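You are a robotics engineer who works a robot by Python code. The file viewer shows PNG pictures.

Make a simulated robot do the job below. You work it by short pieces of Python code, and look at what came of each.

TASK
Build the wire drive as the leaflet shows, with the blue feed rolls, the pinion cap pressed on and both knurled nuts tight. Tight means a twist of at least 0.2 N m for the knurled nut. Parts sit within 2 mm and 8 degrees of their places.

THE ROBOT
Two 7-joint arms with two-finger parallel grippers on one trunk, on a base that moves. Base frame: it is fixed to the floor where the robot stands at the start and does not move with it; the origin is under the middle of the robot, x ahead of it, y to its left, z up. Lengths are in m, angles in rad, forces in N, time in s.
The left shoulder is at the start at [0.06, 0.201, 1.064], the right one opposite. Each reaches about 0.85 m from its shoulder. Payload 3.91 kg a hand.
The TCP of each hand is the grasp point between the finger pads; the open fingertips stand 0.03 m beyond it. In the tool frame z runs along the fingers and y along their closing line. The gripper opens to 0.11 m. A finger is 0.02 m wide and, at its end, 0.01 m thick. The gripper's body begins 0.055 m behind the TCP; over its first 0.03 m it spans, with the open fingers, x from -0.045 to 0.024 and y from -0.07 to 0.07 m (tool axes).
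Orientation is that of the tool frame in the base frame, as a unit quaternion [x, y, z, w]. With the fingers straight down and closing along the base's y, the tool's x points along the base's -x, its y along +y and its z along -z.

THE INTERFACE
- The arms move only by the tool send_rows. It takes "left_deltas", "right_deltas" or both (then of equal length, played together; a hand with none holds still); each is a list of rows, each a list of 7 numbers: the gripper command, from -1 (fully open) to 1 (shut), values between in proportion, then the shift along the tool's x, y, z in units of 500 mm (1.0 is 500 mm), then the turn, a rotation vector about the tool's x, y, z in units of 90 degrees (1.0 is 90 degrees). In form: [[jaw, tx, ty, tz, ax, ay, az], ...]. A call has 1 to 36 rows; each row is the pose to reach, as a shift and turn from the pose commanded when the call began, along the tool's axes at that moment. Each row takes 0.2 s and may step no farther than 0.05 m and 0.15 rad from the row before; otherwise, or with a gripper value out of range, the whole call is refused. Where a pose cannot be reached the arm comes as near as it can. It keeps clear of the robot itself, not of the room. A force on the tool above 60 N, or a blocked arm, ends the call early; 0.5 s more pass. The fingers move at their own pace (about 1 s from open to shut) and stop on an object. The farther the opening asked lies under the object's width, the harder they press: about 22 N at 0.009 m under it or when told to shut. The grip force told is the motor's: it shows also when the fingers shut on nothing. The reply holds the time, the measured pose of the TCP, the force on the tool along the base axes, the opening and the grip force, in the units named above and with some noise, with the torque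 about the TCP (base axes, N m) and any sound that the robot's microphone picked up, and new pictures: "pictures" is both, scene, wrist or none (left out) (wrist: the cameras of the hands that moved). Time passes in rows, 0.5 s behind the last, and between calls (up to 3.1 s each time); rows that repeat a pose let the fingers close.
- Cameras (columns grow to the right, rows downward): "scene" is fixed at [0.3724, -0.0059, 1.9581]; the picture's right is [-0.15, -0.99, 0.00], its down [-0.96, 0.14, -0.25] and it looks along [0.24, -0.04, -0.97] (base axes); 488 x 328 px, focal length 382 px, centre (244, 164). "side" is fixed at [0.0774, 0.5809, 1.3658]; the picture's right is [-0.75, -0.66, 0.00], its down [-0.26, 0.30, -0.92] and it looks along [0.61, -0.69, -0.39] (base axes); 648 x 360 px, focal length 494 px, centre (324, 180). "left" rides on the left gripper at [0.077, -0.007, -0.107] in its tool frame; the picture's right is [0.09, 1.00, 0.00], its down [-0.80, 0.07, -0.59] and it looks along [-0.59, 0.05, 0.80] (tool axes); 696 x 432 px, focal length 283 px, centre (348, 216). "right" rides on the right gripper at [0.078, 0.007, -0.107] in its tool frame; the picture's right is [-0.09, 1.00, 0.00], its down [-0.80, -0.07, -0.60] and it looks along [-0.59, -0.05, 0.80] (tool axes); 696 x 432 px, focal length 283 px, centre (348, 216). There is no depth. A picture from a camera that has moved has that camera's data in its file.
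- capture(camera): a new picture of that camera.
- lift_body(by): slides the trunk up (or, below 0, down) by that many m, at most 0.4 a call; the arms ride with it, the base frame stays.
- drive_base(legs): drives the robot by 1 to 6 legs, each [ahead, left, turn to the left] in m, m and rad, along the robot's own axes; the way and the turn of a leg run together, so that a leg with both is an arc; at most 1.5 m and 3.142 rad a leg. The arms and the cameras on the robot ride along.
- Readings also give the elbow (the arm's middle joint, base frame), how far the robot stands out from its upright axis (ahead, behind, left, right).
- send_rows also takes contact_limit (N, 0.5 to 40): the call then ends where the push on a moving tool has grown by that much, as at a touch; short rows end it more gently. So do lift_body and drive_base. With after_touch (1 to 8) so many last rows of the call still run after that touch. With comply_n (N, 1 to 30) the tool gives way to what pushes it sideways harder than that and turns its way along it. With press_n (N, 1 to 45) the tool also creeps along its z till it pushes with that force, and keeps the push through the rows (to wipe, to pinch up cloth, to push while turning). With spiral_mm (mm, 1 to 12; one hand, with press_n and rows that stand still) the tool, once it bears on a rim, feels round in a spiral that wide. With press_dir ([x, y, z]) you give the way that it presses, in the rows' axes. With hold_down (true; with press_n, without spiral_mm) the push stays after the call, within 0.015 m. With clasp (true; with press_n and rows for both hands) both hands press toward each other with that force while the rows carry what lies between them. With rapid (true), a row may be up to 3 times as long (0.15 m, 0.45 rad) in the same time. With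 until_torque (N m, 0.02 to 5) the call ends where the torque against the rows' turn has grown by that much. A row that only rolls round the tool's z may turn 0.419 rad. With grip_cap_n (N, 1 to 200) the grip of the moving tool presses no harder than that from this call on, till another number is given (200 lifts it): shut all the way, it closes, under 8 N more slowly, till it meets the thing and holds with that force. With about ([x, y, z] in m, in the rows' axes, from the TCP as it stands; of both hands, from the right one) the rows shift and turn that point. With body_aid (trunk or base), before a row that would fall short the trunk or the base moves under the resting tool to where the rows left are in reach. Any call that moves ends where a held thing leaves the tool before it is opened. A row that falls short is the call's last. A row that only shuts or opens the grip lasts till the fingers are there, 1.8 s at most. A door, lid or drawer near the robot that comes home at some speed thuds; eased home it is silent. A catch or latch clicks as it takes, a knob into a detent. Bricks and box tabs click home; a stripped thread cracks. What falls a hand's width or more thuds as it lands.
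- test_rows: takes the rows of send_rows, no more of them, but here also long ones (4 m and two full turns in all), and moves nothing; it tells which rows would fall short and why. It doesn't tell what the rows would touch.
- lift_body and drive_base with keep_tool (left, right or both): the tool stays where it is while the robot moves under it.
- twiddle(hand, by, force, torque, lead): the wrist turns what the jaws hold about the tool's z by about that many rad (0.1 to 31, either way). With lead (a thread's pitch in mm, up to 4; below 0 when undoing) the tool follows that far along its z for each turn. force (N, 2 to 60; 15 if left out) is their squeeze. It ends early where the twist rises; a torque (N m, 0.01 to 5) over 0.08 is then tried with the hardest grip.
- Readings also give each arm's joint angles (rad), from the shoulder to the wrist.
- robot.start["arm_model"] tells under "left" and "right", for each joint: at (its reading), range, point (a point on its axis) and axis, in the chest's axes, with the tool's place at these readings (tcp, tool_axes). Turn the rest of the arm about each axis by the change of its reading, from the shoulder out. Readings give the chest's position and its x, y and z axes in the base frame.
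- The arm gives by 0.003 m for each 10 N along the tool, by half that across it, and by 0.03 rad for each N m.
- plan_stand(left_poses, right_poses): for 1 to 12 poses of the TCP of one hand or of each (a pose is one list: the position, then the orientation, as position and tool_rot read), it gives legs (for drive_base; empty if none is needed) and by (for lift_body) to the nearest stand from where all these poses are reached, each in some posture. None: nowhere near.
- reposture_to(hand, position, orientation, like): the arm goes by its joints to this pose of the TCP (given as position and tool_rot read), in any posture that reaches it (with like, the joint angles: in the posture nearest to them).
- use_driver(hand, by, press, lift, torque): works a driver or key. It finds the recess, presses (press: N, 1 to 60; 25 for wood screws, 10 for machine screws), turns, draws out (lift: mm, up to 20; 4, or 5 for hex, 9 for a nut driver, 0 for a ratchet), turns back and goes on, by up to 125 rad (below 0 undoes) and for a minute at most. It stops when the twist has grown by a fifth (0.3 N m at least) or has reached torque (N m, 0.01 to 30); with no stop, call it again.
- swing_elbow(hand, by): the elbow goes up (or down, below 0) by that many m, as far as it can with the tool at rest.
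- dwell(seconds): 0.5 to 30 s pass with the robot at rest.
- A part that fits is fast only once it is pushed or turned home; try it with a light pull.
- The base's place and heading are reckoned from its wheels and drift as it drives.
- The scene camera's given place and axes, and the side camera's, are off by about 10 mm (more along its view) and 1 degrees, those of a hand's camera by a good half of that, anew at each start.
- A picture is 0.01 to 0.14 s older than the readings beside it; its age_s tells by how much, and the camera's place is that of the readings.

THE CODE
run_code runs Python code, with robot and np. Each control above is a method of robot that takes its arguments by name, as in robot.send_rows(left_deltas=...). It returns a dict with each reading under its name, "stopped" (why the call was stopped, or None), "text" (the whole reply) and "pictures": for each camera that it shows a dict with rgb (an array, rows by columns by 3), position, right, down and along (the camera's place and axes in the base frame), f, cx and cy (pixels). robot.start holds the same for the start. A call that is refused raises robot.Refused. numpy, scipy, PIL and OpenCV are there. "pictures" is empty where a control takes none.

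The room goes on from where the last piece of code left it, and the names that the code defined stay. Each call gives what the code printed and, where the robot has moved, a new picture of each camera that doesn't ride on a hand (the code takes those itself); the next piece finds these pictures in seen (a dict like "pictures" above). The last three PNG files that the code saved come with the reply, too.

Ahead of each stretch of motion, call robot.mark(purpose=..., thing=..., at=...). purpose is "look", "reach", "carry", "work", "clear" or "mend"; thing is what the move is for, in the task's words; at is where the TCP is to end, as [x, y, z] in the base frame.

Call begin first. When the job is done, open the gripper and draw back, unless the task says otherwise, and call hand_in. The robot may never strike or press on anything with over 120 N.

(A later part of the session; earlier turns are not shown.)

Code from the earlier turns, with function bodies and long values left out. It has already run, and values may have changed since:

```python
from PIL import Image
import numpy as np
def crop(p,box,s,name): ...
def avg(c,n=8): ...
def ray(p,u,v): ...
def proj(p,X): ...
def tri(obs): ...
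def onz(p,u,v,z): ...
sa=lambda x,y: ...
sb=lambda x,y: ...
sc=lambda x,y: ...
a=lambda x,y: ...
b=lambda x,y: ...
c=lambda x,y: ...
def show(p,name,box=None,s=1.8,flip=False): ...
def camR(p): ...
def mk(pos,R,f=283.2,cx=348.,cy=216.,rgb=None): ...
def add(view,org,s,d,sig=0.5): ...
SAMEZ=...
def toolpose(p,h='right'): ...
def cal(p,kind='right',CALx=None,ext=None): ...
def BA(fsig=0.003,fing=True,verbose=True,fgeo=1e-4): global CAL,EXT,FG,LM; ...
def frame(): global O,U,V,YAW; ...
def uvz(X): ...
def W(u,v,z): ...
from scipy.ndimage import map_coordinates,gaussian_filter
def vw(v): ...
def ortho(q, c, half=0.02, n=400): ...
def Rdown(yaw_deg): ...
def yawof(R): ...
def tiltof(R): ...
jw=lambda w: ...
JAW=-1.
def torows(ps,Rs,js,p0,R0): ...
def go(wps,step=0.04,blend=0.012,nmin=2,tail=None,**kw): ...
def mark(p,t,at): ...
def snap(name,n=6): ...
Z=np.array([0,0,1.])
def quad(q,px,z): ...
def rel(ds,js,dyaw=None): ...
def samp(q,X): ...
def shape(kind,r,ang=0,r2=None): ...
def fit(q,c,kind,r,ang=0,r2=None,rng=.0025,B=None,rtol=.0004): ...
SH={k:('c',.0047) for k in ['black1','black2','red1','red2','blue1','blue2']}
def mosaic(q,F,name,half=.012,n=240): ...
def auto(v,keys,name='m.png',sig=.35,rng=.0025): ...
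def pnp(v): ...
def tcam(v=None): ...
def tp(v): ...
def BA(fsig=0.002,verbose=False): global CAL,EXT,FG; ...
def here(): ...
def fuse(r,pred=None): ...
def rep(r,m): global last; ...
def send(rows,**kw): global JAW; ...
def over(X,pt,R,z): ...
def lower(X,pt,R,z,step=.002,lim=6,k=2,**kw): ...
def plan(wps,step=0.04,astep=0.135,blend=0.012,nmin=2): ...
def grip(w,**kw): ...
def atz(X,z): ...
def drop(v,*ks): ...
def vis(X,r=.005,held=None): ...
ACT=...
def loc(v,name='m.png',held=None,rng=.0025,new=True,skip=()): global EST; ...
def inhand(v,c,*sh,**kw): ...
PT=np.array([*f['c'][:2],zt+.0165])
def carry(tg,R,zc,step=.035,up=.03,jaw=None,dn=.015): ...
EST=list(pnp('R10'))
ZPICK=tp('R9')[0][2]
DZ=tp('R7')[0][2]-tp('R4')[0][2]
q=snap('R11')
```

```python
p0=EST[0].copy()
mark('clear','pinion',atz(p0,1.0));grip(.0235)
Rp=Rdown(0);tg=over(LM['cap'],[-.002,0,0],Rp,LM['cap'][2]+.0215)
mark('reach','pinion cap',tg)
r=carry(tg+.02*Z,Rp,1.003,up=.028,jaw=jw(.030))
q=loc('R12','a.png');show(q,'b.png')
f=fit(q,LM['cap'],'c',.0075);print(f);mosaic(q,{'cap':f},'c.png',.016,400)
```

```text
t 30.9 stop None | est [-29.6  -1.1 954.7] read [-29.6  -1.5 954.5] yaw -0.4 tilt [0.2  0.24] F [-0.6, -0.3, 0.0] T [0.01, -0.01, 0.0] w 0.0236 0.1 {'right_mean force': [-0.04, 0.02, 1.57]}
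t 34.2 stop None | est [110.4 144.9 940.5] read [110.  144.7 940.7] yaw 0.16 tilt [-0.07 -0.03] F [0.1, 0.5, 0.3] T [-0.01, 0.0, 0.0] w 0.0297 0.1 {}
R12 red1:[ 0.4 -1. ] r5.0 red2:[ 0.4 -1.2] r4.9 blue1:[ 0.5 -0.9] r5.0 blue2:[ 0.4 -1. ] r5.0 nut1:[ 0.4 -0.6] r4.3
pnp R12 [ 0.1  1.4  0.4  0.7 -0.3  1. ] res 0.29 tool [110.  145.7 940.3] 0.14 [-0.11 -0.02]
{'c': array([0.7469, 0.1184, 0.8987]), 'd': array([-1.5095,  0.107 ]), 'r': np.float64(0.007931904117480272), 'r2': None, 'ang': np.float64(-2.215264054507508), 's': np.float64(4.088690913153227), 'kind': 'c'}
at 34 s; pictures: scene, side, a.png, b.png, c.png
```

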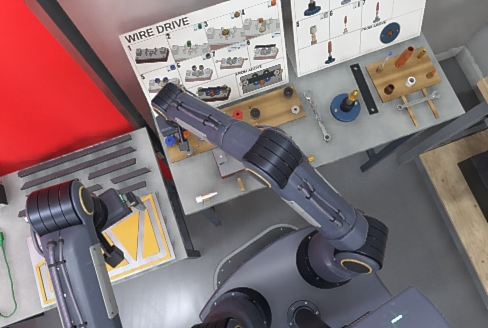

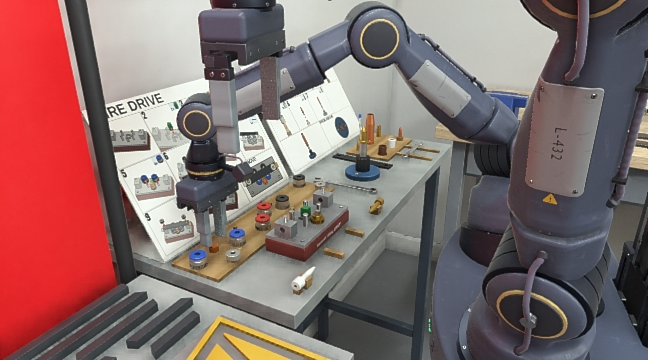

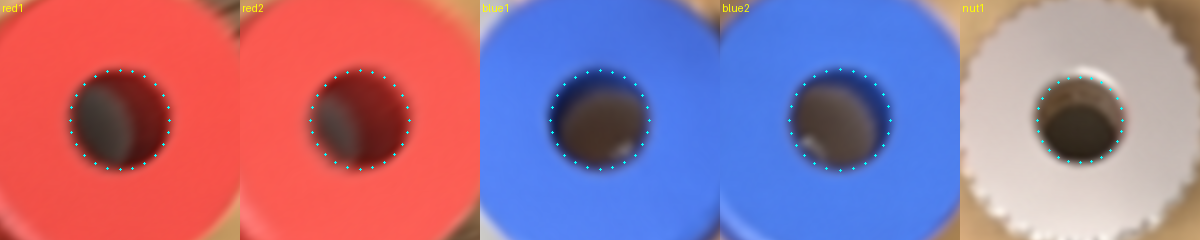

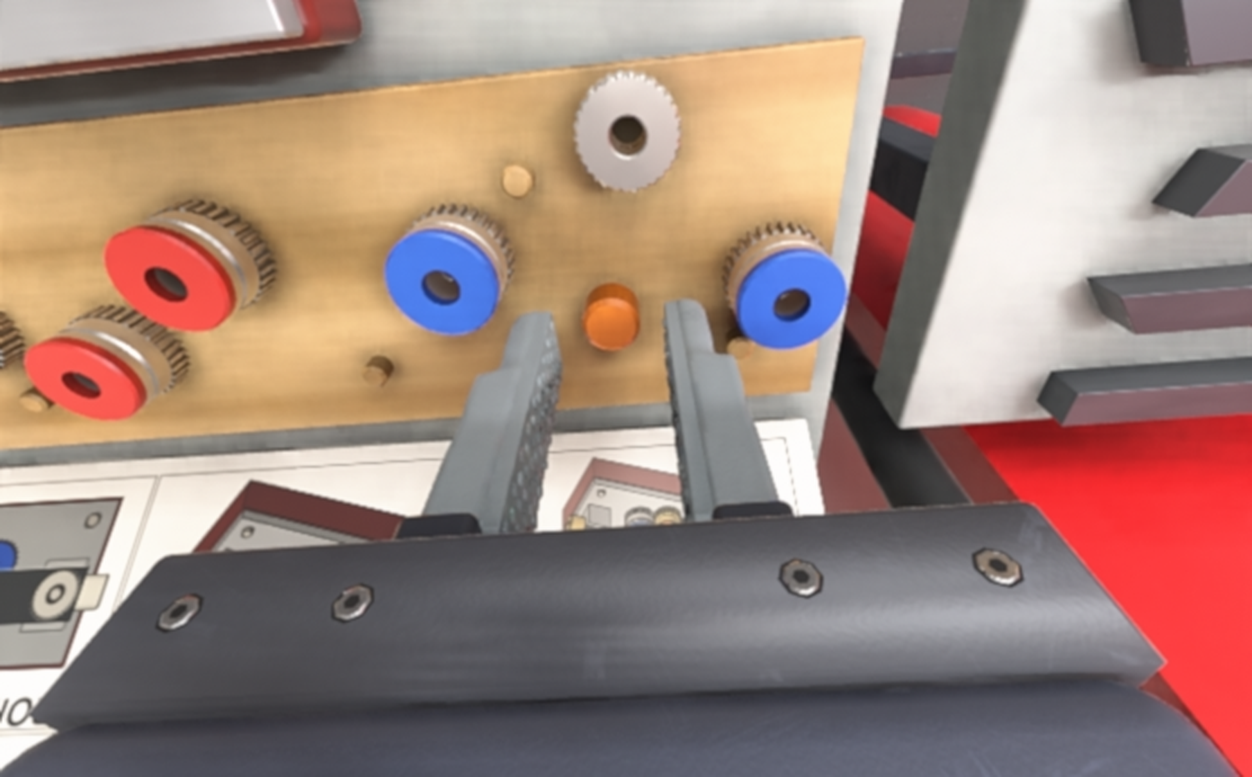

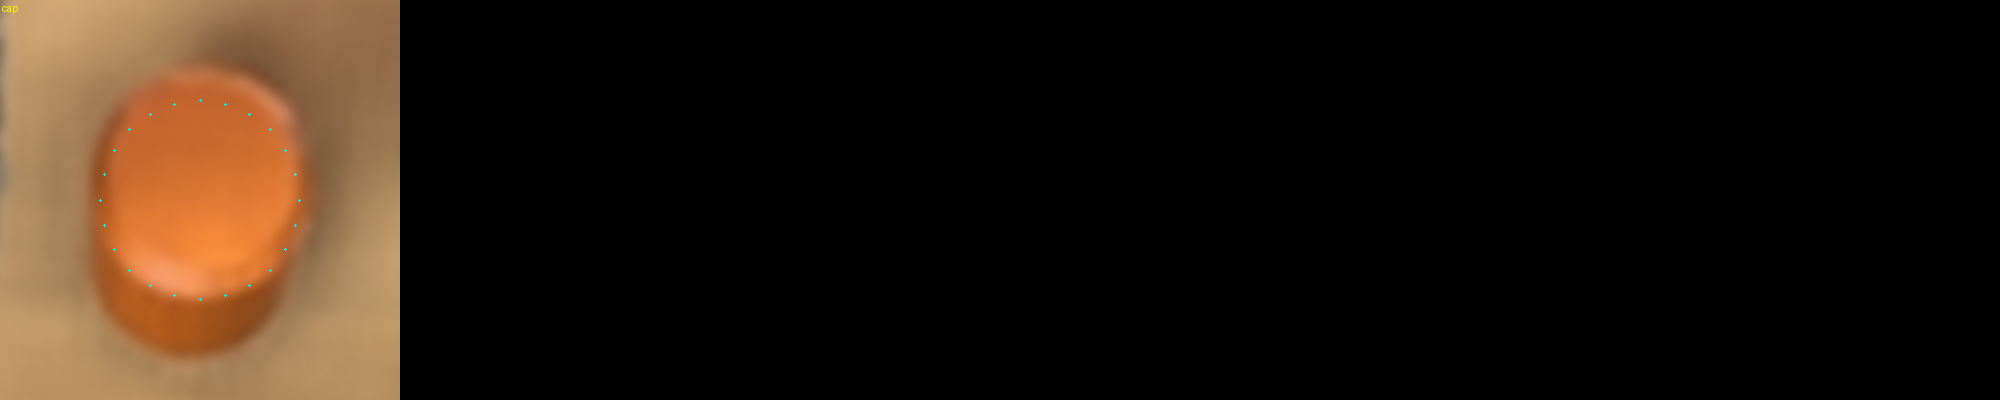

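```python
SH.update({k:('c',.0049) for k in ['red1','red2','blue1','blue2']})
add('R12',(0,0),1,dict(cap=proj(q,f['c']+.0022*U-.0004*V)),.4)
BA();frame();EST=list(pnp('R12'));print(uvz(LM['cap']))
r=lower(LM['cap'],[-.003,0,0],Rdown(0),.9203,step=.004,lim=5)
if abs(r['right_force'][2])<2.5 and not r['stopped']:
    grip(0)
    q=loc('R13','m.png');show(q,'b.png',(260,110,420,240),7)
    t=tcam('R13');zt=EST[0][2]-LM['cap'][2];print(zt)
    def tortho(v,c,half=.016,n=640):
        t=(np.arange(n)+.5-n/2)/n*2*half;X=np.asarray(c)+t[:,None,None]*np.array([1,0,0])+(-t[None,:,None])*np.array([0,1,0]);q=tcam(v);uv=proj(q,X)-.5
        return np.stack([map_coordinates(q['rgb'][...,i].astype(float),[uv[...,1],uv[...,0]],order=3) for i in range(3)],-1).clip(0,255).astype(np.uint8)
    Image.fromarray(np.hstack([tortho('R13',[-.003,0,zt]),tortho('R13',[-.003,0,EST[0][2]-.8873])])).save('c.png')
```

```text
S0 rms 0.3 [('bdFL', array([-0.2,  1. ]))] [ 0.1  0.   0.   0.   0.1 -0. ]
D0 rms 0.27 [('brH1', array([-1. , -0.6]))] [ 0.   0.   0.   0.  -0.  -0.1]
R1 rms 0.32 [('Rif', array([-0.2,  1.3]))] [-0.3 -0.2 -0.1 -0.3  0.4 -0.6]
cost 87.9 fg [-0.0004  0.0008 -0.    ] right [ 0.0033 -0.0042  0.0112 -0.0008  0.0008  0.0055 -0.001 ]
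pnp R12 [ 0.2  0.8  0.3  0.1 -0.2  0.9] res 0.19 tool [110.  145.3 940.2] 0.14 [-0.12 -0.05]
[0.1129 0.1445 0.8993]
t 35.6 stop None | est [110.3 144.4 919.8] read [110.7 144.3 919.4] yaw 0.2 tilt [-0.05 -0.07] F [0.4, 0.0, 0.3] T [-0.02, 0.0, 0.01] w 0.0297 0.2 {}
t 36.6 stop None | est [110.7 144.4 919.7] read [111.1 144.3 919.5] yaw 0.2 tilt [-0.13 -0.15] F [0.1, -0.5, -0.5] T [0.03, -0.01, -0.01] w 0.0172 22.1 {'right_mean force': [0.15, -0.22, 0.32]}
R13 red1:[0.4 0.5] r5.0 blue1:[ 0.2 -0.2] r4.9 blue2:[0.4 0.2] r5.0 nut1:[ 0.4 -0.1] r4.3
pnp R13 [-0.7  0.9  0.8  0.3  0.1 -0.5] res 0.11 tool [110.2 144.4 920.1] 0.12 [-0.15 -0.18]
0.020849986229773187
at 37 s; pictures: scene, side, m.png, b.png, c.png
```

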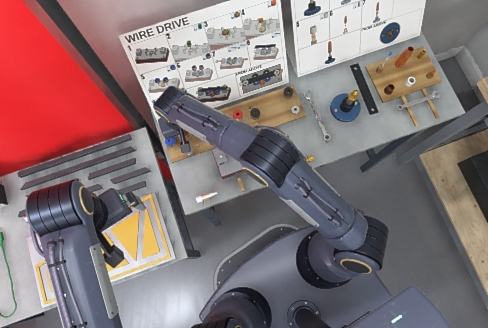

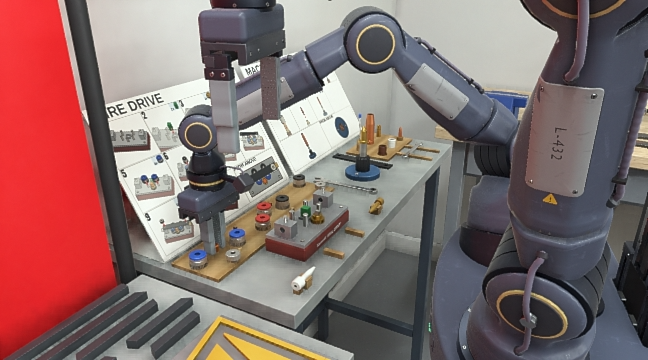

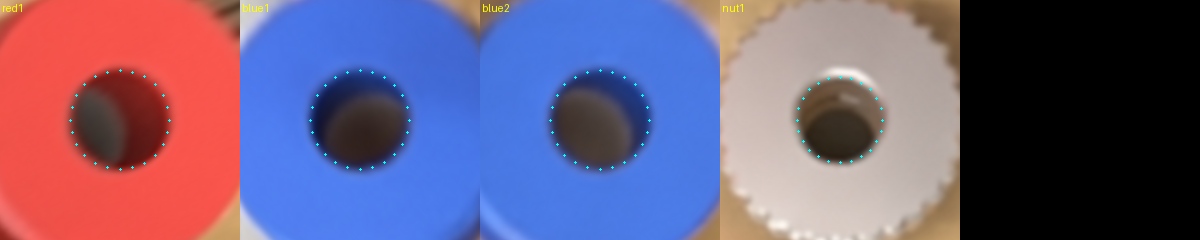

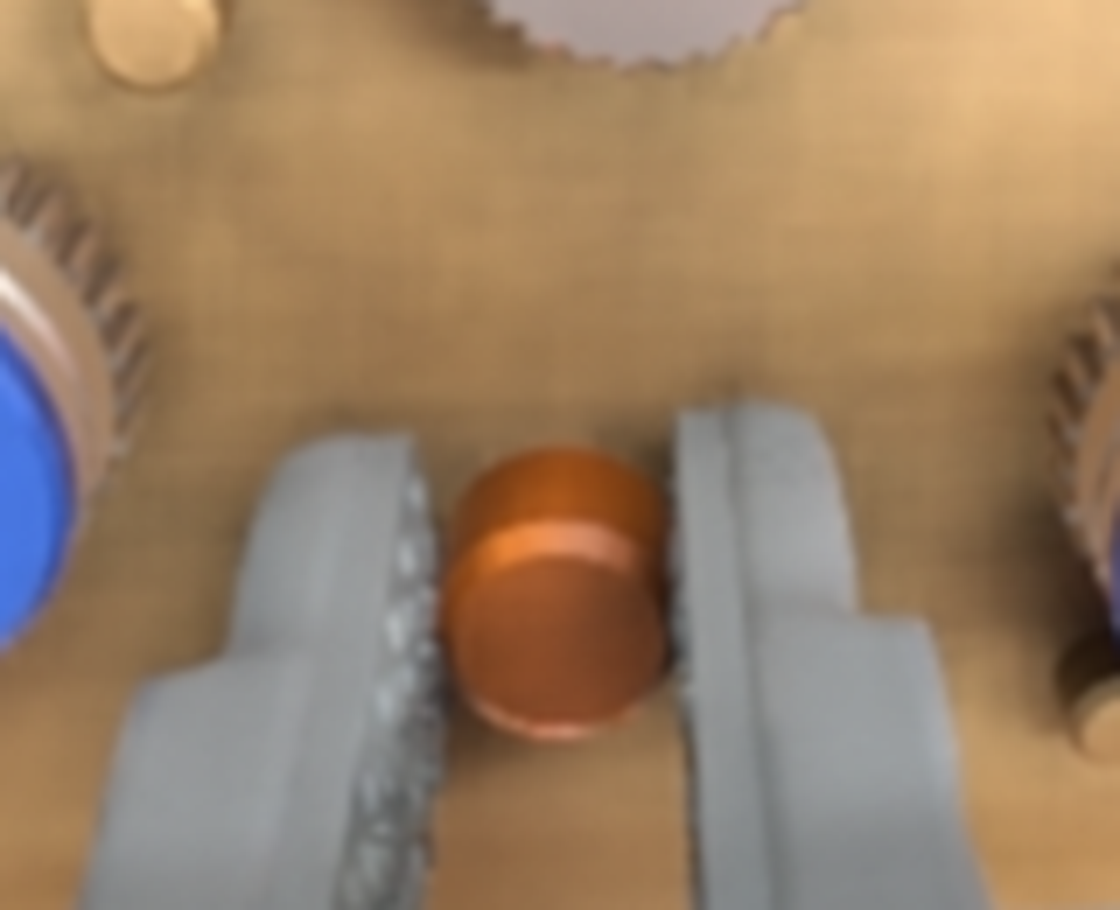

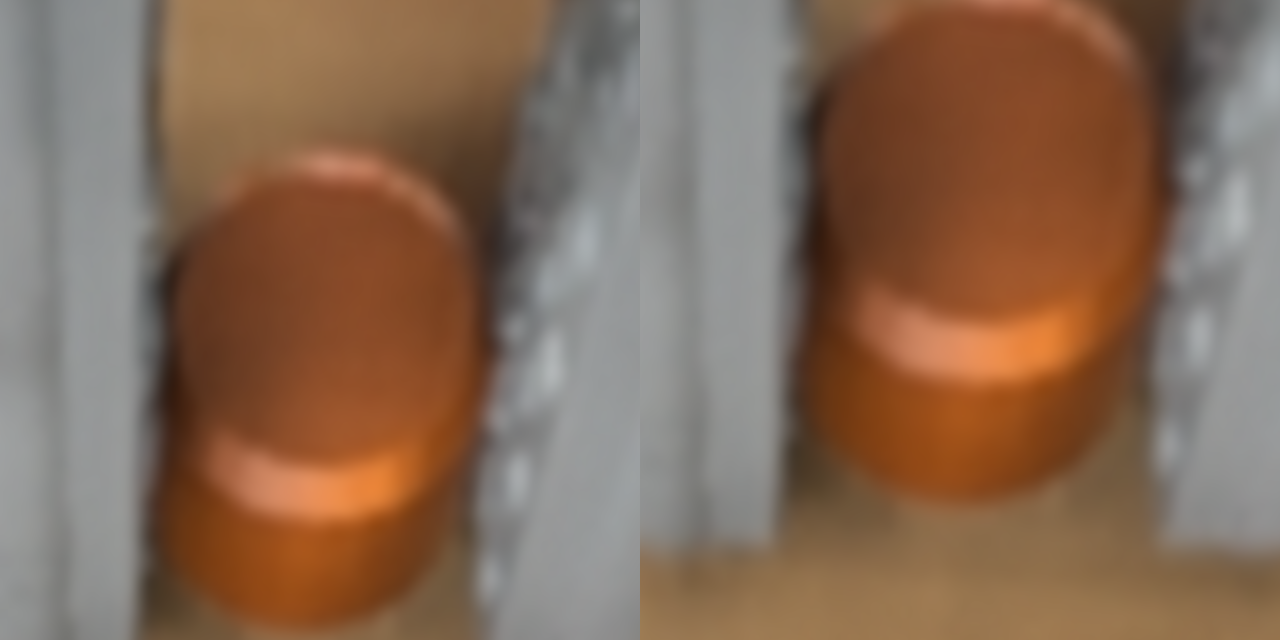

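```python
for s_ in 'LR':
    LM['blk'+s_]=np.mean([LM[s_+k] for k in ['of','if','ib','ob']],0);SH['blk'+s_]=('s',.0177,0.,.0117)
ACT+=['blkL','blkR'];auto('R10',['blkL','blkR'],'c.png',sig=.3);auto('R8',['blkR'],'c.png')
PT=np.array([-.0029,-.0001,.0328]);Rp=Rdown(0)
mark('carry','pinion cap',over(LM['shaft'],PT,Rp,.964))
r=carry(over(LM['shaft'],PT,Rp,LM['shaft'][2]+PT[2]+.006),Rp,1.008,up=.045)
q=loc('R14','a.png',held=(.013,.033),skip=('studL','studR'));show(q,'b.png',(180,90,520,260),3.7);print(uvz(EST[0]+EST[1]@PT)*1e3,uvz(LM['shaft'])*1e3)
```

```text
R10 blkL:[ 0.9 -0.1] r17.7 a-0.1 blkR:[-0.2  0. ] r17.9 a0.1
R8 blkR:[-0.2 -0.1] r17.7 a0.3
t 39.3 stop None | est [-29.5  -0.2 977.2] read [-29.5  -0.4 976.2] yaw -0.13 tilt [0.09 0.03] F [-0.5, -0.4, 0.0] T [0.0, -0.02, 0.02] w 0.0172 22.0 {}
R14 nut1:[-0.2 -0.1] r3.8 scrR:[-0.7  1.1] r3.6 scrL:[0.2 0.2] r3.2 blkL:[ 0.7 -0. ] r17.6 a0.3 blkR:[-0.5  0.6] r17.8 a0.1
pnp R14 [ 0.4  0.1  1.6 -1.6 -1.9  1.9] res 0.97 tool [-29.7  -0.4 977.7] -0.16 [ 0.16 -0.03]
[-26.7564  -0.5057 944.9247] [-26.648   -0.1039 939.4355]
at 39 s; pictures: scene, side, c.png, a.png, b.png
```

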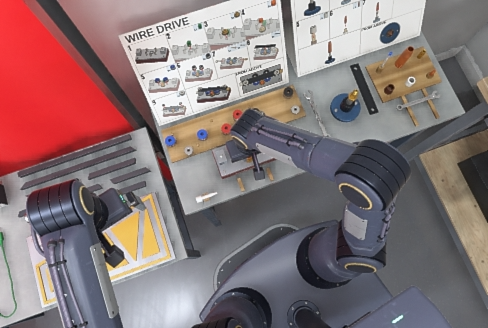

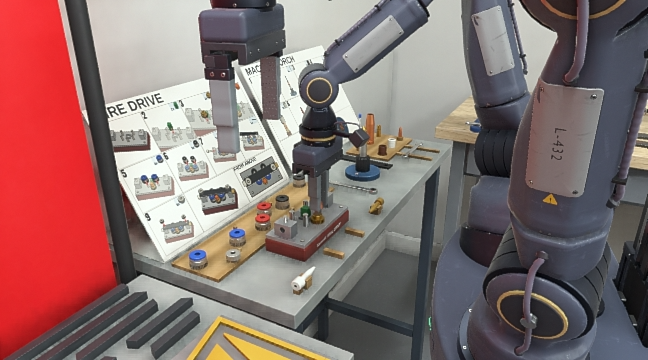

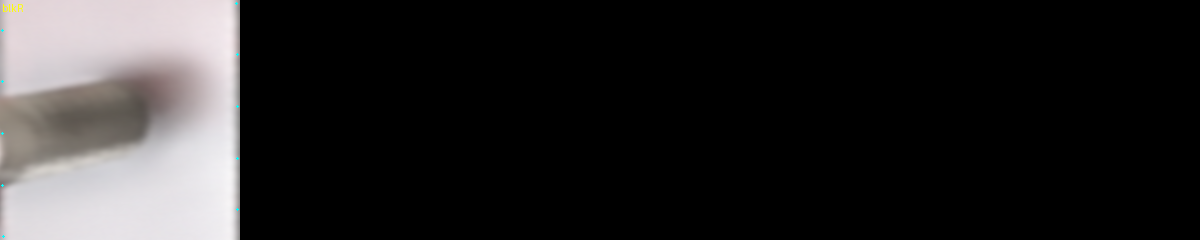

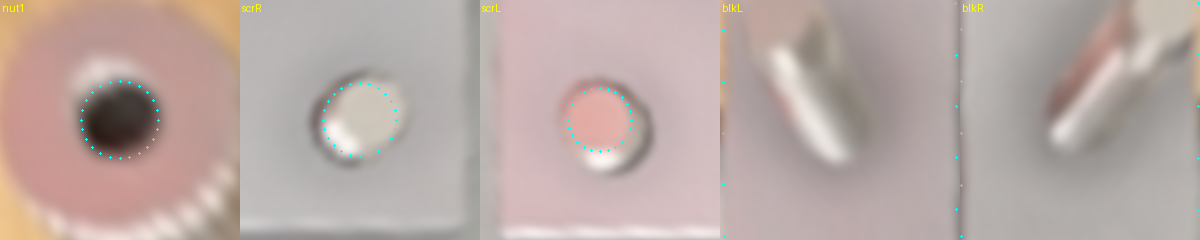

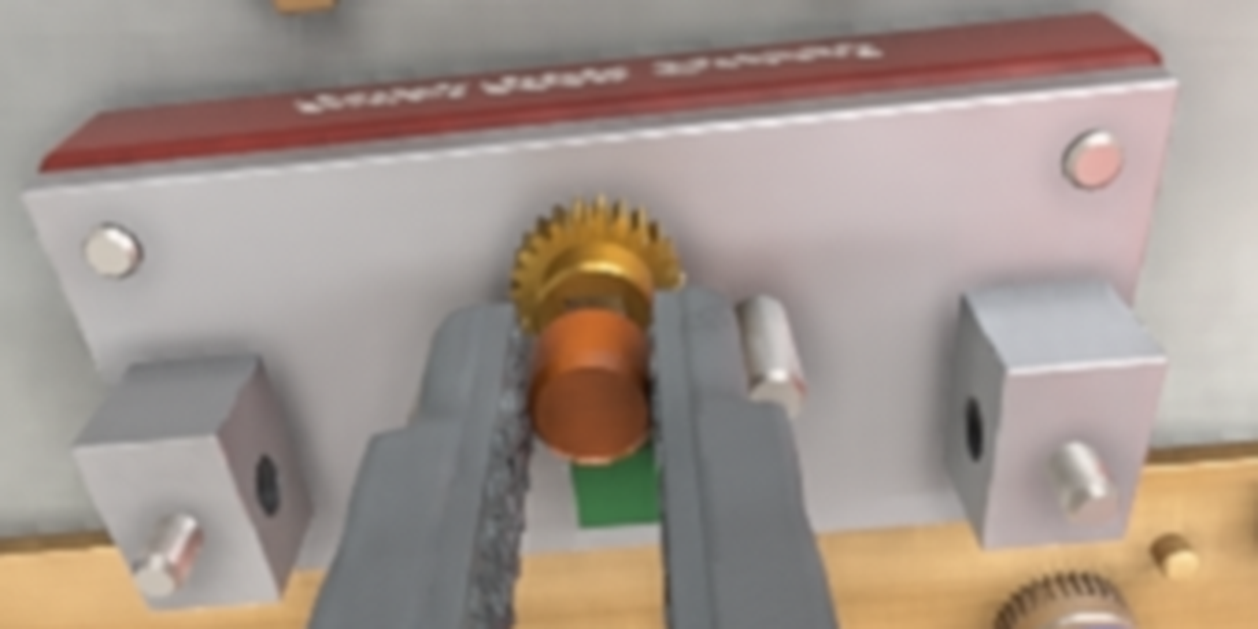

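```python
ACT.remove('scrR');drop('R14','scrR')
r=lower(LM['shaft'],PT,Rdown(0),.962,step=.002,lim=6,k=1)
q=loc('R15','a.png',held=(.013,.033),skip=('studL','studR'));show(q,'b.png',(260,110,420,240),7);print(uvz(EST[0]+EST[1]@PT)*1e3,(LM['pinion'][2]+DZ)*1e3);print(r['text'][-300:])
```

```text
t 41.5 stop stopped in row 8 (right hand): the force on the tool changed by as much as was asked; the commanded pose now lies on the row's line, as far along as the tool got | est [-29.6  -0.2 964.9] read [-29.6  -0.2 964.9] yaw -0.11 tilt [0.16 0.08] F [0.5, 0.8, -0.3] T [0.03, -0.05, -0.02] w 0.0172 22.1 {'stopped in row 8 (right hand)': "the force on the tool changed by as much as was asked; the commanded pose now lies on the row's line, as far along as the tool got"}
R15 nut1:[-0.6 -0.6] r3.8 scrL:[ 0.  -0.4] r3.2 blkL:[ 0.6 -0.6] r17.7 a0.1 blkR:[-0.5  0.2] r18.0 a-0.3
pnp R15 [-0.6  0.3  0.8 -0.7 -1.2  0.3] res 1.05 tool [-29.7   0.2 965.2] -0.21 [0.14 0.02]
[-26.7672   0.0658 932.4446] 931.230427162307
0.299]
chest position: [0.2212, -0.1204, 1.0641]
chest axes: [[0.9035, 0.4286, -0.0016], [-0.4286, 0.9035, -0.0003], [0.0013, 0.001, 1.0]]
stopped in row 8 (right hand): the force on the tool changed by as much as was asked; the commanded pose now lies on the row's line, as far along as the tool got
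at 41 s; pictures: scene, side, a.png, b.png
```

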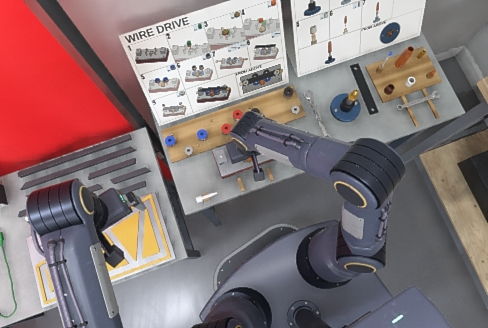

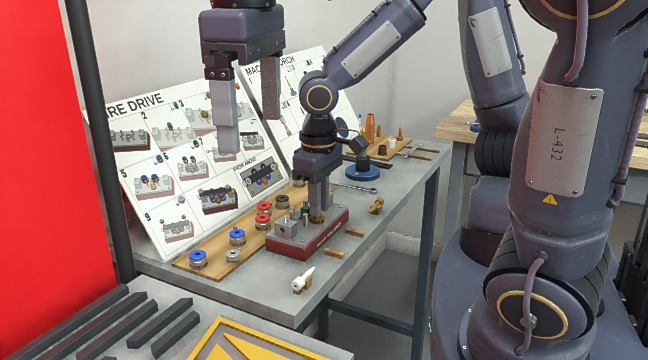

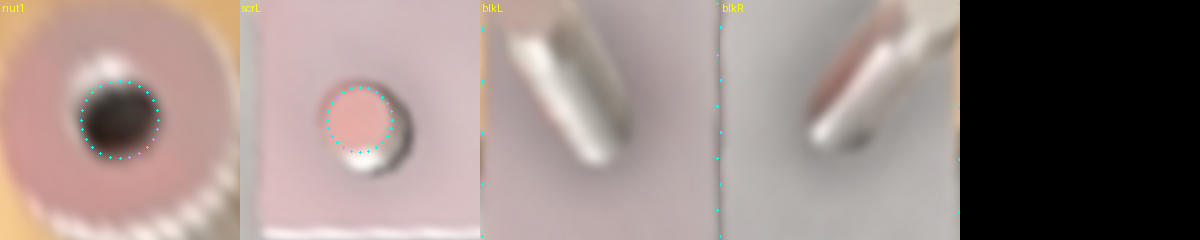

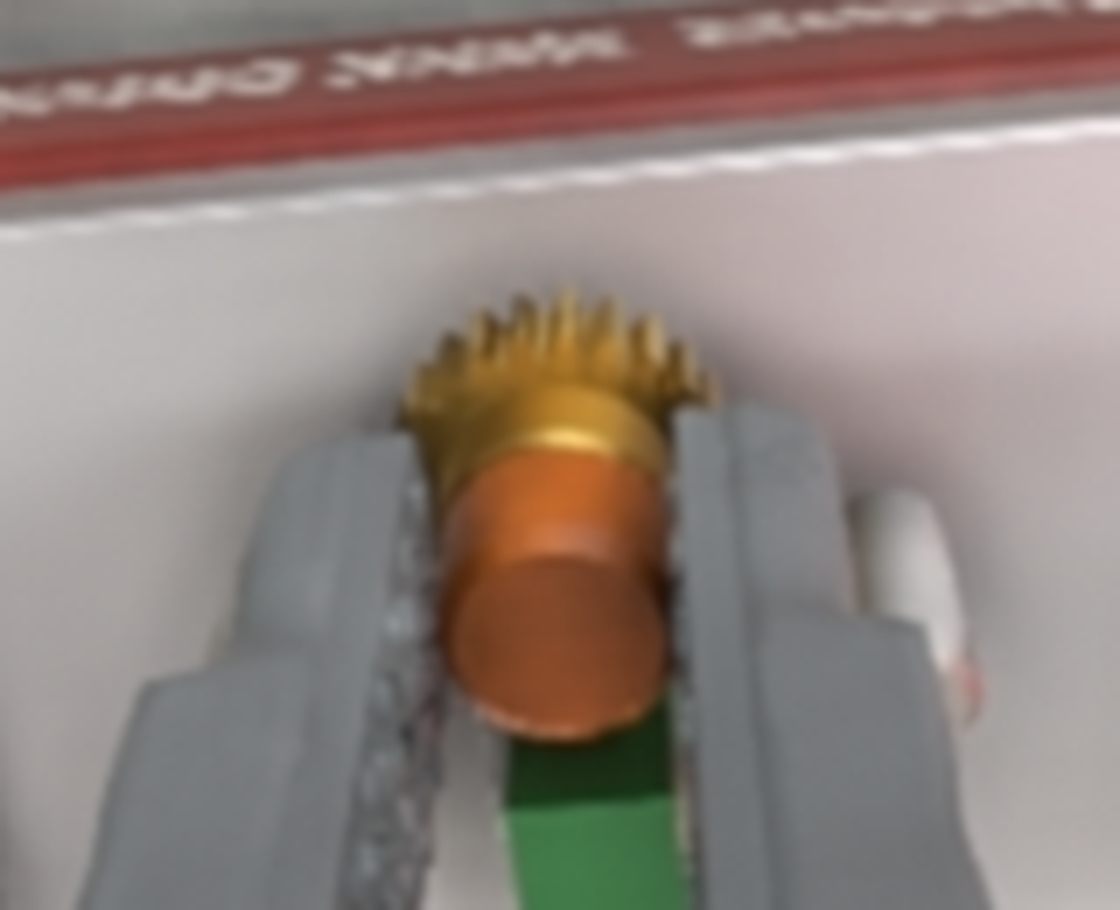

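```python
mark('work','pinion cap',atz(EST[0],.9635))
r=send([[JAW,0,0,0,0,0,0]]*8,press_n=25)
q=loc('R16','a.png',held=(.013,.033),skip=('studL','studR'));show(q,'b.png',(260,110,420,240),7);print(uvz(EST[0]+EST[1]@PT)*1e3);print(r['text'][-300:])
```

```text
t 43.2 stop None | est [-28.1   0.1 961.2] read [-28.1   0.1 961.2] yaw -0.18 tilt [ 0.4  -0.02] F [0.2, -3.8, 23.2] T [-0.08, -0.03, -0.01] w 0.0172 22.0 {'right_mean force': [0.12, -2.93, 19.61], 'heard': 'snap'}
R16 nut1:[ 0.4 -0.4] r3.8 scrL:[1.2 0. ] r3.2 blkL:[ 1.8 -0.3] r17.8 a0.0 blkR:[0.7 0.2] r17.9 a-0.4
pnp R16 [-0.8 -0.  -0.7 -0.8 -0.6  0.5] res 1.16 tool [-29.3   0.2 961.5] -0.22 [ 0.36 -0.04]
[-26.2302   0.0425 928.7232]
ol's z of: [3.491, -4.363]
trunk travel left (down, up): [-0.508, 0.082]
robot x, y, heading: [0.2191, -0.1201, 0.446]
stands out: [0.46, 0.287, 0.379, 0.299]
chest position: [0.2201, -0.1222, 1.0641]
chest axes: [[0.9035, 0.4286, -0.0002], [-0.4286, 0.9035, -0.0004], [0.0, 0.0005, 1.0]]
heard: snap
at 43 s; pictures: scene, side, a.png, b.png
```

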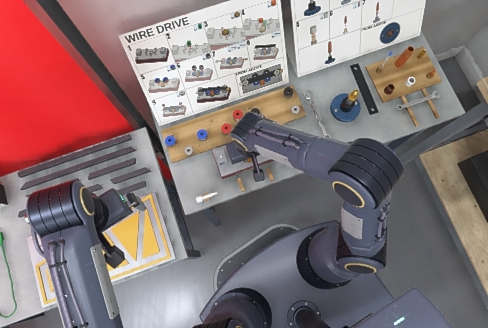

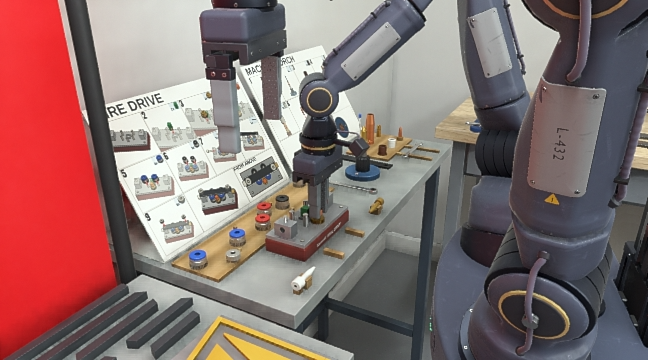

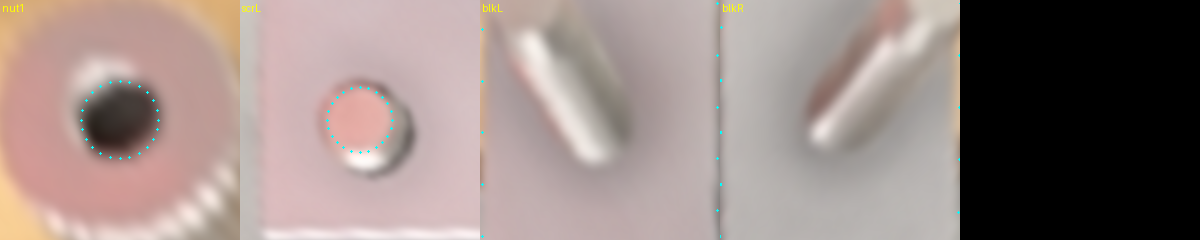

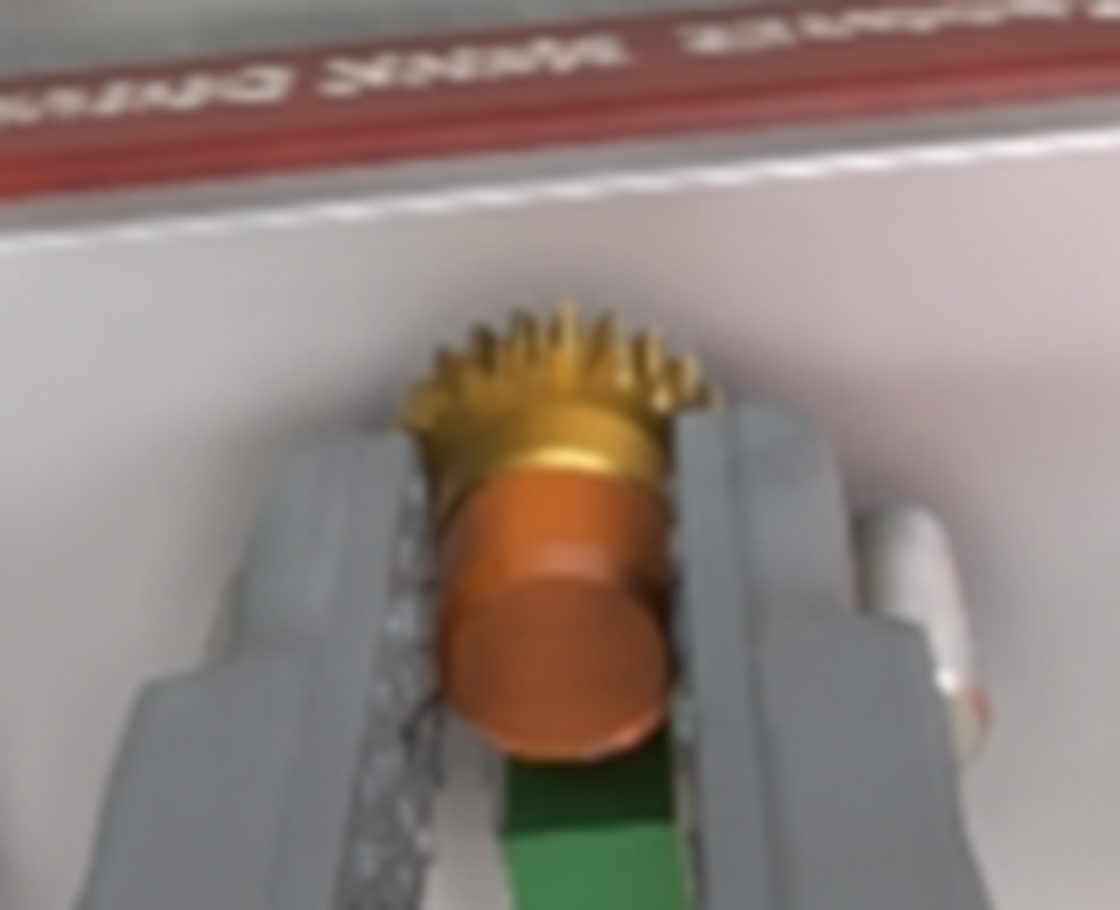

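```python
r=send(rel([(0,0,.6),(0,0,1.1),(0,0,1.1)],JAW))
fz=r['right_force'][2]
if fz>-1.5:
    d=(fz+3)*.3;r=send(rel([(0,0,d*.5),(0,0,d*.85),(0,0,d),(0,0,d)],JAW))
q=snap('T');show(q,'b.png',(260,110,420,240),7)
```

```text
t 43.9 stop None | est [-28.8   0.1 962. ] read [-28.2  -0.  961.3] yaw -0.18 tilt [ 0.34 -0.06] F [-0.8, -4.9, 21.0] T [-0.12, -0.02, -0.03] w 0.0172 22.4 {}
t 44.8 stop None | est [-28.7   0.6 962.2] read [-28.7   0.6 962.2] yaw -0.11 tilt [ 0.09 -0.09] F [0.8, -1.8, 0.6] T [-0.03, -0.01, 0.01] w 0.0172 21.9 {'heard': 'pop'}
at 45 s; pictures: scene, side, b.png
```

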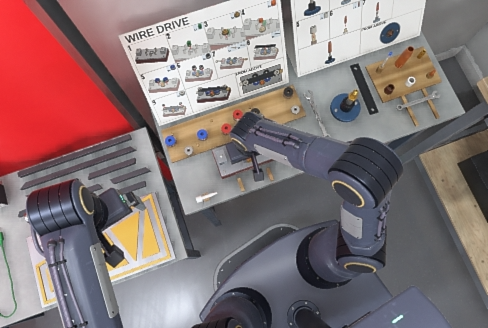

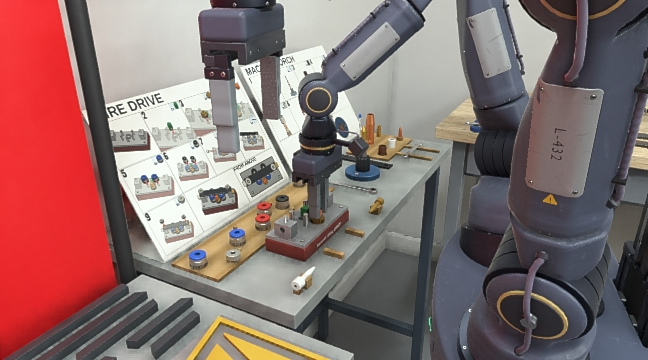

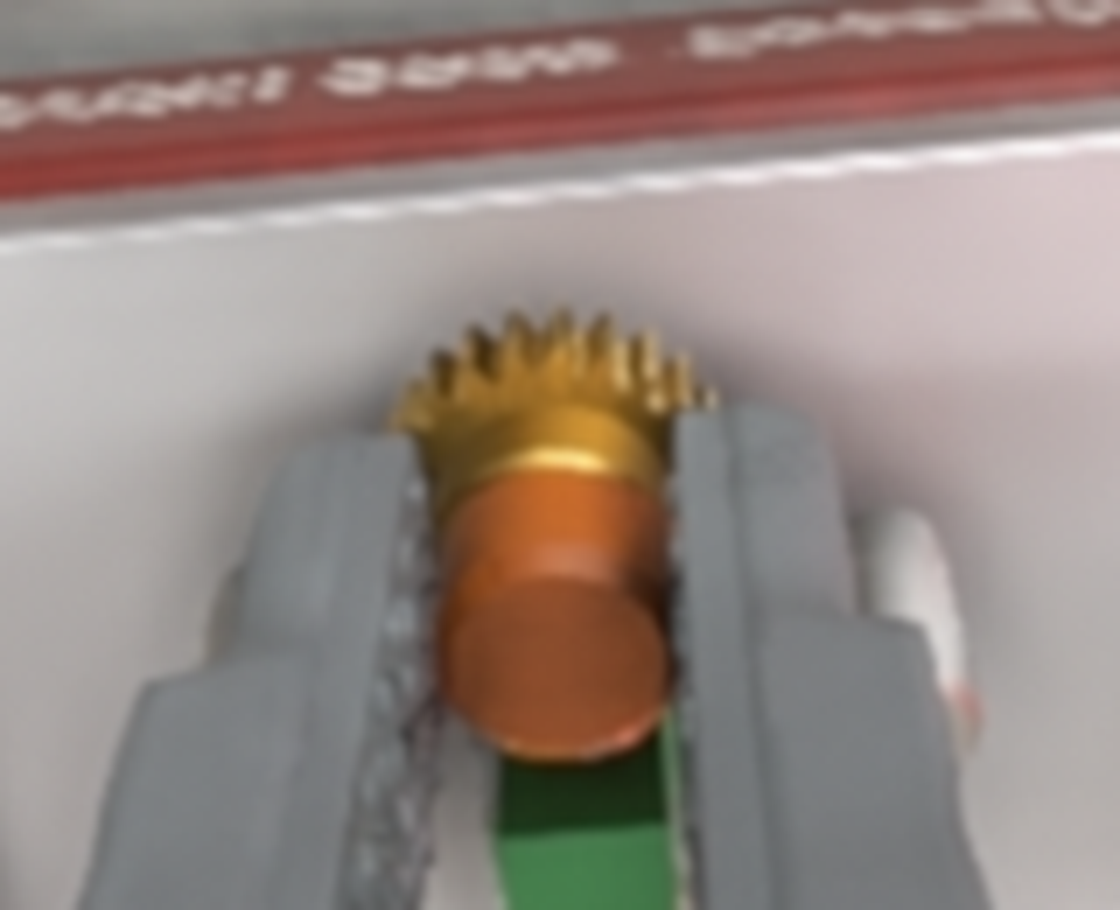

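```python
mark('mend','pinion cap',atz(EST[0],.9645))
grip(.0225)
r=send(rel([(0,-.3,1.5),(0,-.4,3.2),(0,-.4,3.6)],JAW))
grip(0)
q=loc('R17','a.png',held=(.013,.033),skip=('studL','studR'));show(q,'a.png',(260,110,420,240),7)
r=send(rel([(0,0,2),(0,0,6),(0,0,11),(0,0,15),(0,0,17)],JAW))
q=loc('R18','m.png',held=(.013,.033),skip=('studL','studR'));show(q,'b.png',(260,110,420,240),7);show(vw('R17'),'a.png',(260,110,420,240),7);show(avg('side'),'c.png',(285,180,345,235),16)
```

```text
t 45.7 stop None | est [-29.    0.5 961.9] read [-29.3   0.3 961.7] yaw -0.11 tilt [0.21 0.34] F [-0.1, 0.2, 0.2] T [0.0, -0.01, -0.02] w 0.0225 0.0 {'right_mean force': [0.03, -0.38, 0.83], 'heard': 'snap'}
t 47.3 stop None | est [-29.1   0.2 964.9] read [-29.2   0.4 964.3] yaw -0.12 tilt [0.21 0.3 ] F [0.3, -0.5, -0.1] T [0.03, 0.0, 0.01] w 0.0225 0.0 {}
t 48.1 stop None | est [-29.   -0.1 964.7] read [-28.8  -0.4 964.5] yaw -0.16 tilt [0.24 0.42] F [0.9, 0.1, 0.6] T [0.05, 0.0, 0.0] w 0.0174 22.3 {'right_mean force': [0.38, 0.13, 0.02]}
R17 nut1:[1.3 1.1] r3.9 scrL:[0.6 0.3] r3.2 blkL:[1.9 0.3] r17.9 a0.1 blkR:[ 0.6 -1. ] r18.1 a-0.4
pnp R17 [-0.1  1.  -0.7 -1.4 -0.3  0.6] res 1.07 tool [-29.    0.3 963.6] -0.18 [0.22 0.44]
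t 49.4 stop None | est [-29.3   0.3 980.8] read [-29.6   0.4 981. ] yaw -0.2 tilt [0.15 0.34] F [-0.6, 0.5, -0.5] T [-0.01, 0.01, -0.01] w 0.0174 22.0 {'heard': 'pop'}
R18 nut1:[ 0.5 -0.4] r3.8 scrL:[ 0.6 -0.2] r3.2 blkL:[ 1.4 -0.3] r17.7 a-0.0 blkR:[ 0.1 -0.3] r17.9 a0.1
pnp R18 [ 0.   0.6 -0.1 -0.5 -0.8  1.5] res 0.97 tool [-29.8   0.7 980.8] -0.21 [0.19 0.31]
at 49 s; pictures: scene, side, b.png, a.png, c.png
```

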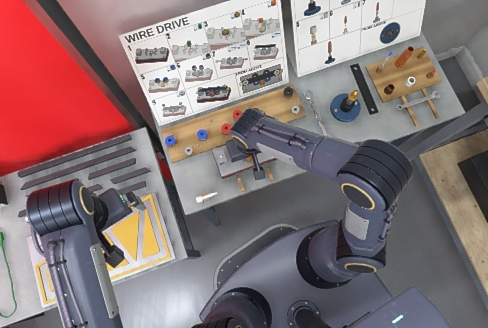

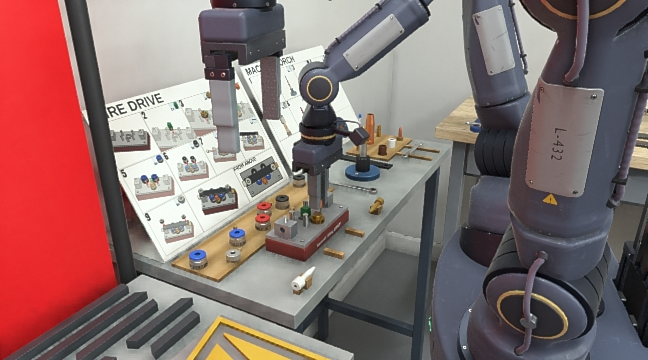

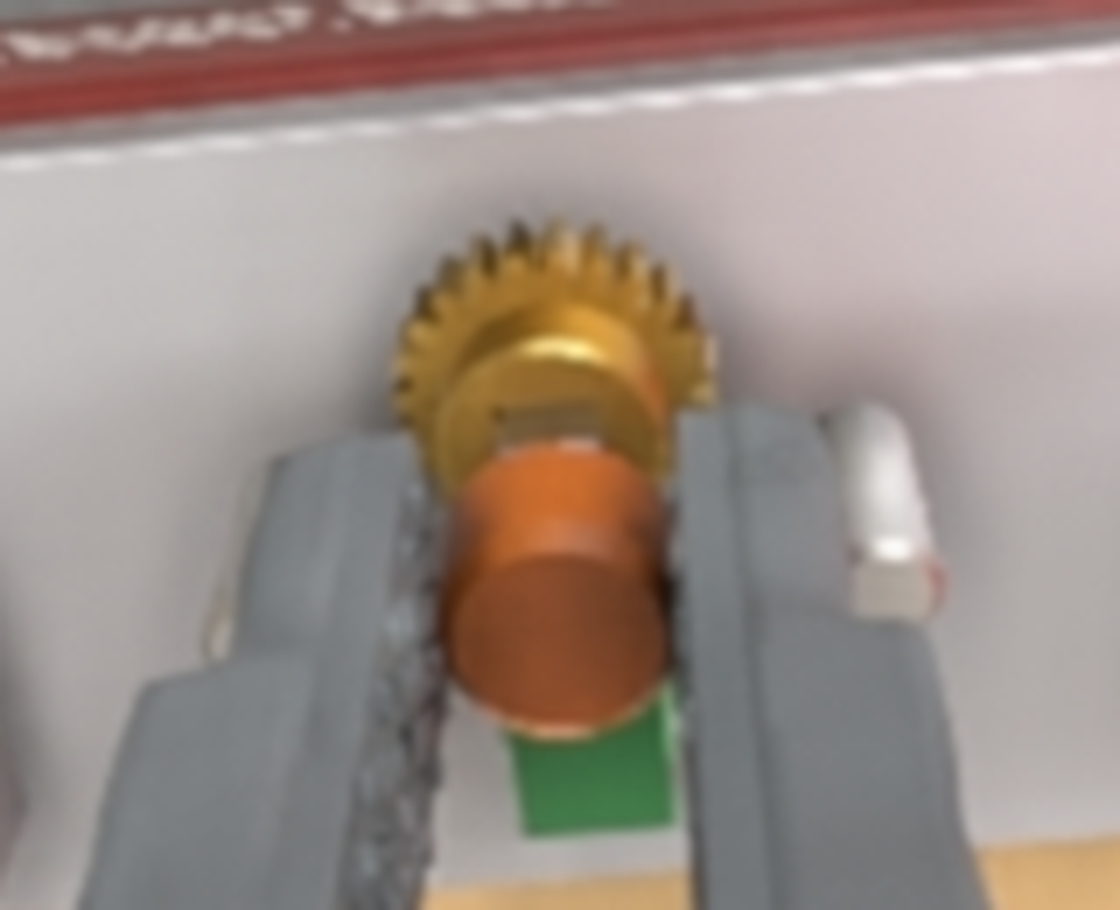

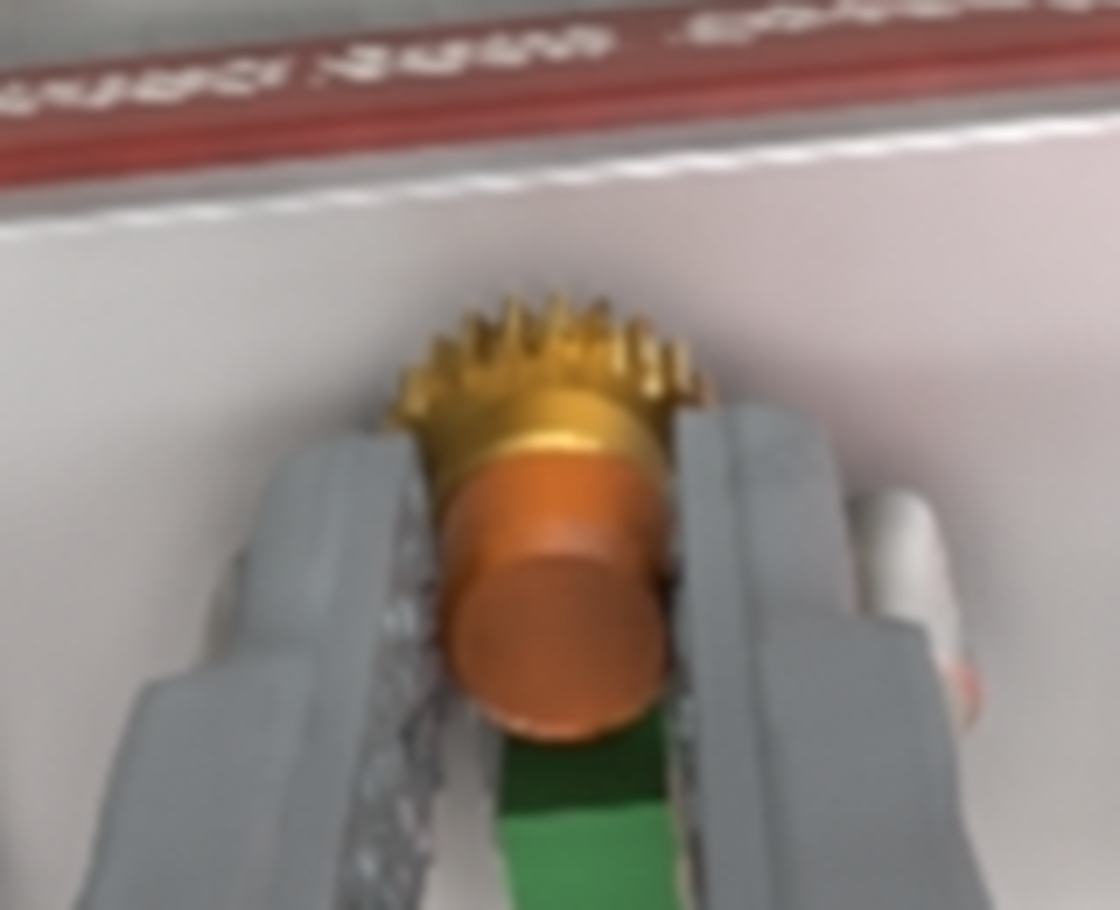

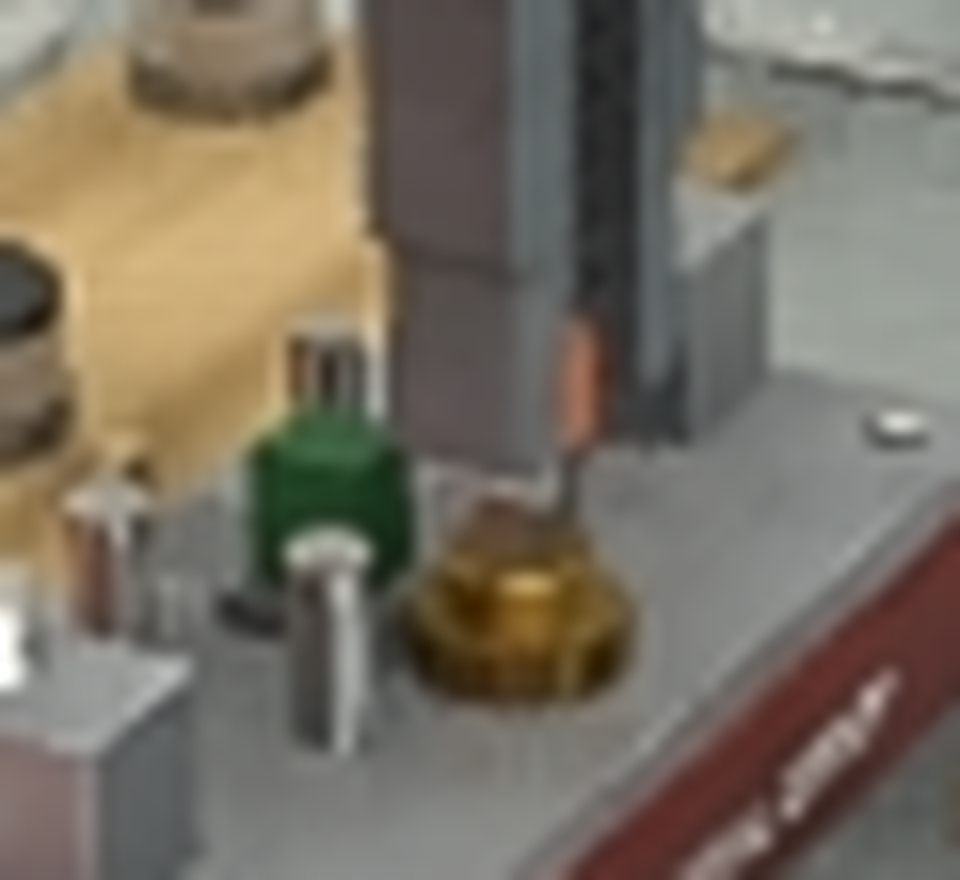

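```python
PT=np.array([-.0029,-.0001,.0328])
r=lower(LM['shaft']-.0001*V,PT,Rdown(0),.9648,step=.002,lim=6,k=2)
q=loc('R19','m.png',held=(.013,.033),skip=('studL','studR'));print(uvz(EST[0]+EST[1]@PT)*1e3)
mark('work','pinion cap',atz(EST[0],.9635))
r=send(rel([(0,0,-z) for z in [.7,1.4,2.1,2.8,3.5,4.2,4.8,4.8,4.8]],JAW))
q=snap('T');show(q,'b.png',(260,110,420,240),7)
```

```text
t 51.3 stop None | est [-29.3  -0.1 965. ] read [-29.   -0.1 965.2] yaw 0.32 tilt [ 0.02 -0.13] F [-0.6, 0.0, 0.4] T [0.01, -0.03, -0.03] w 0.0174 22.7 {}
R19 nut1:[-0.1 -0.1] r3.8 scrL:[0. 0.] r3.2 blkL:[ 0.7 -0.2] r17.7 a0.0 blkR:[-0.3  0. ] r18.0 a-0.4
pnp R19 [ 0.2 -0.3  0.3 -1.2 -1.5  0.3] res 0.83 tool [-29.3   0.1 965. ] 0.3 [ 0.01 -0.22]
[-26.428   -0.0869 932.184 ]
t 53.2 stop None | est [-29.2  -0.1 961.9] read [-29.   -0.4 963.6] yaw 0.33 tilt [ 0.06 -0.06] F [-0.1, -2.4, 11.0] T [-0.05, -0.01, -0.01] w 0.0174 22.0 {'right_mean force': [0.03, -0.3, 10.2], 'heard': 'snap'}
at 53 s; pictures: scene, side, m.png, b.png
```

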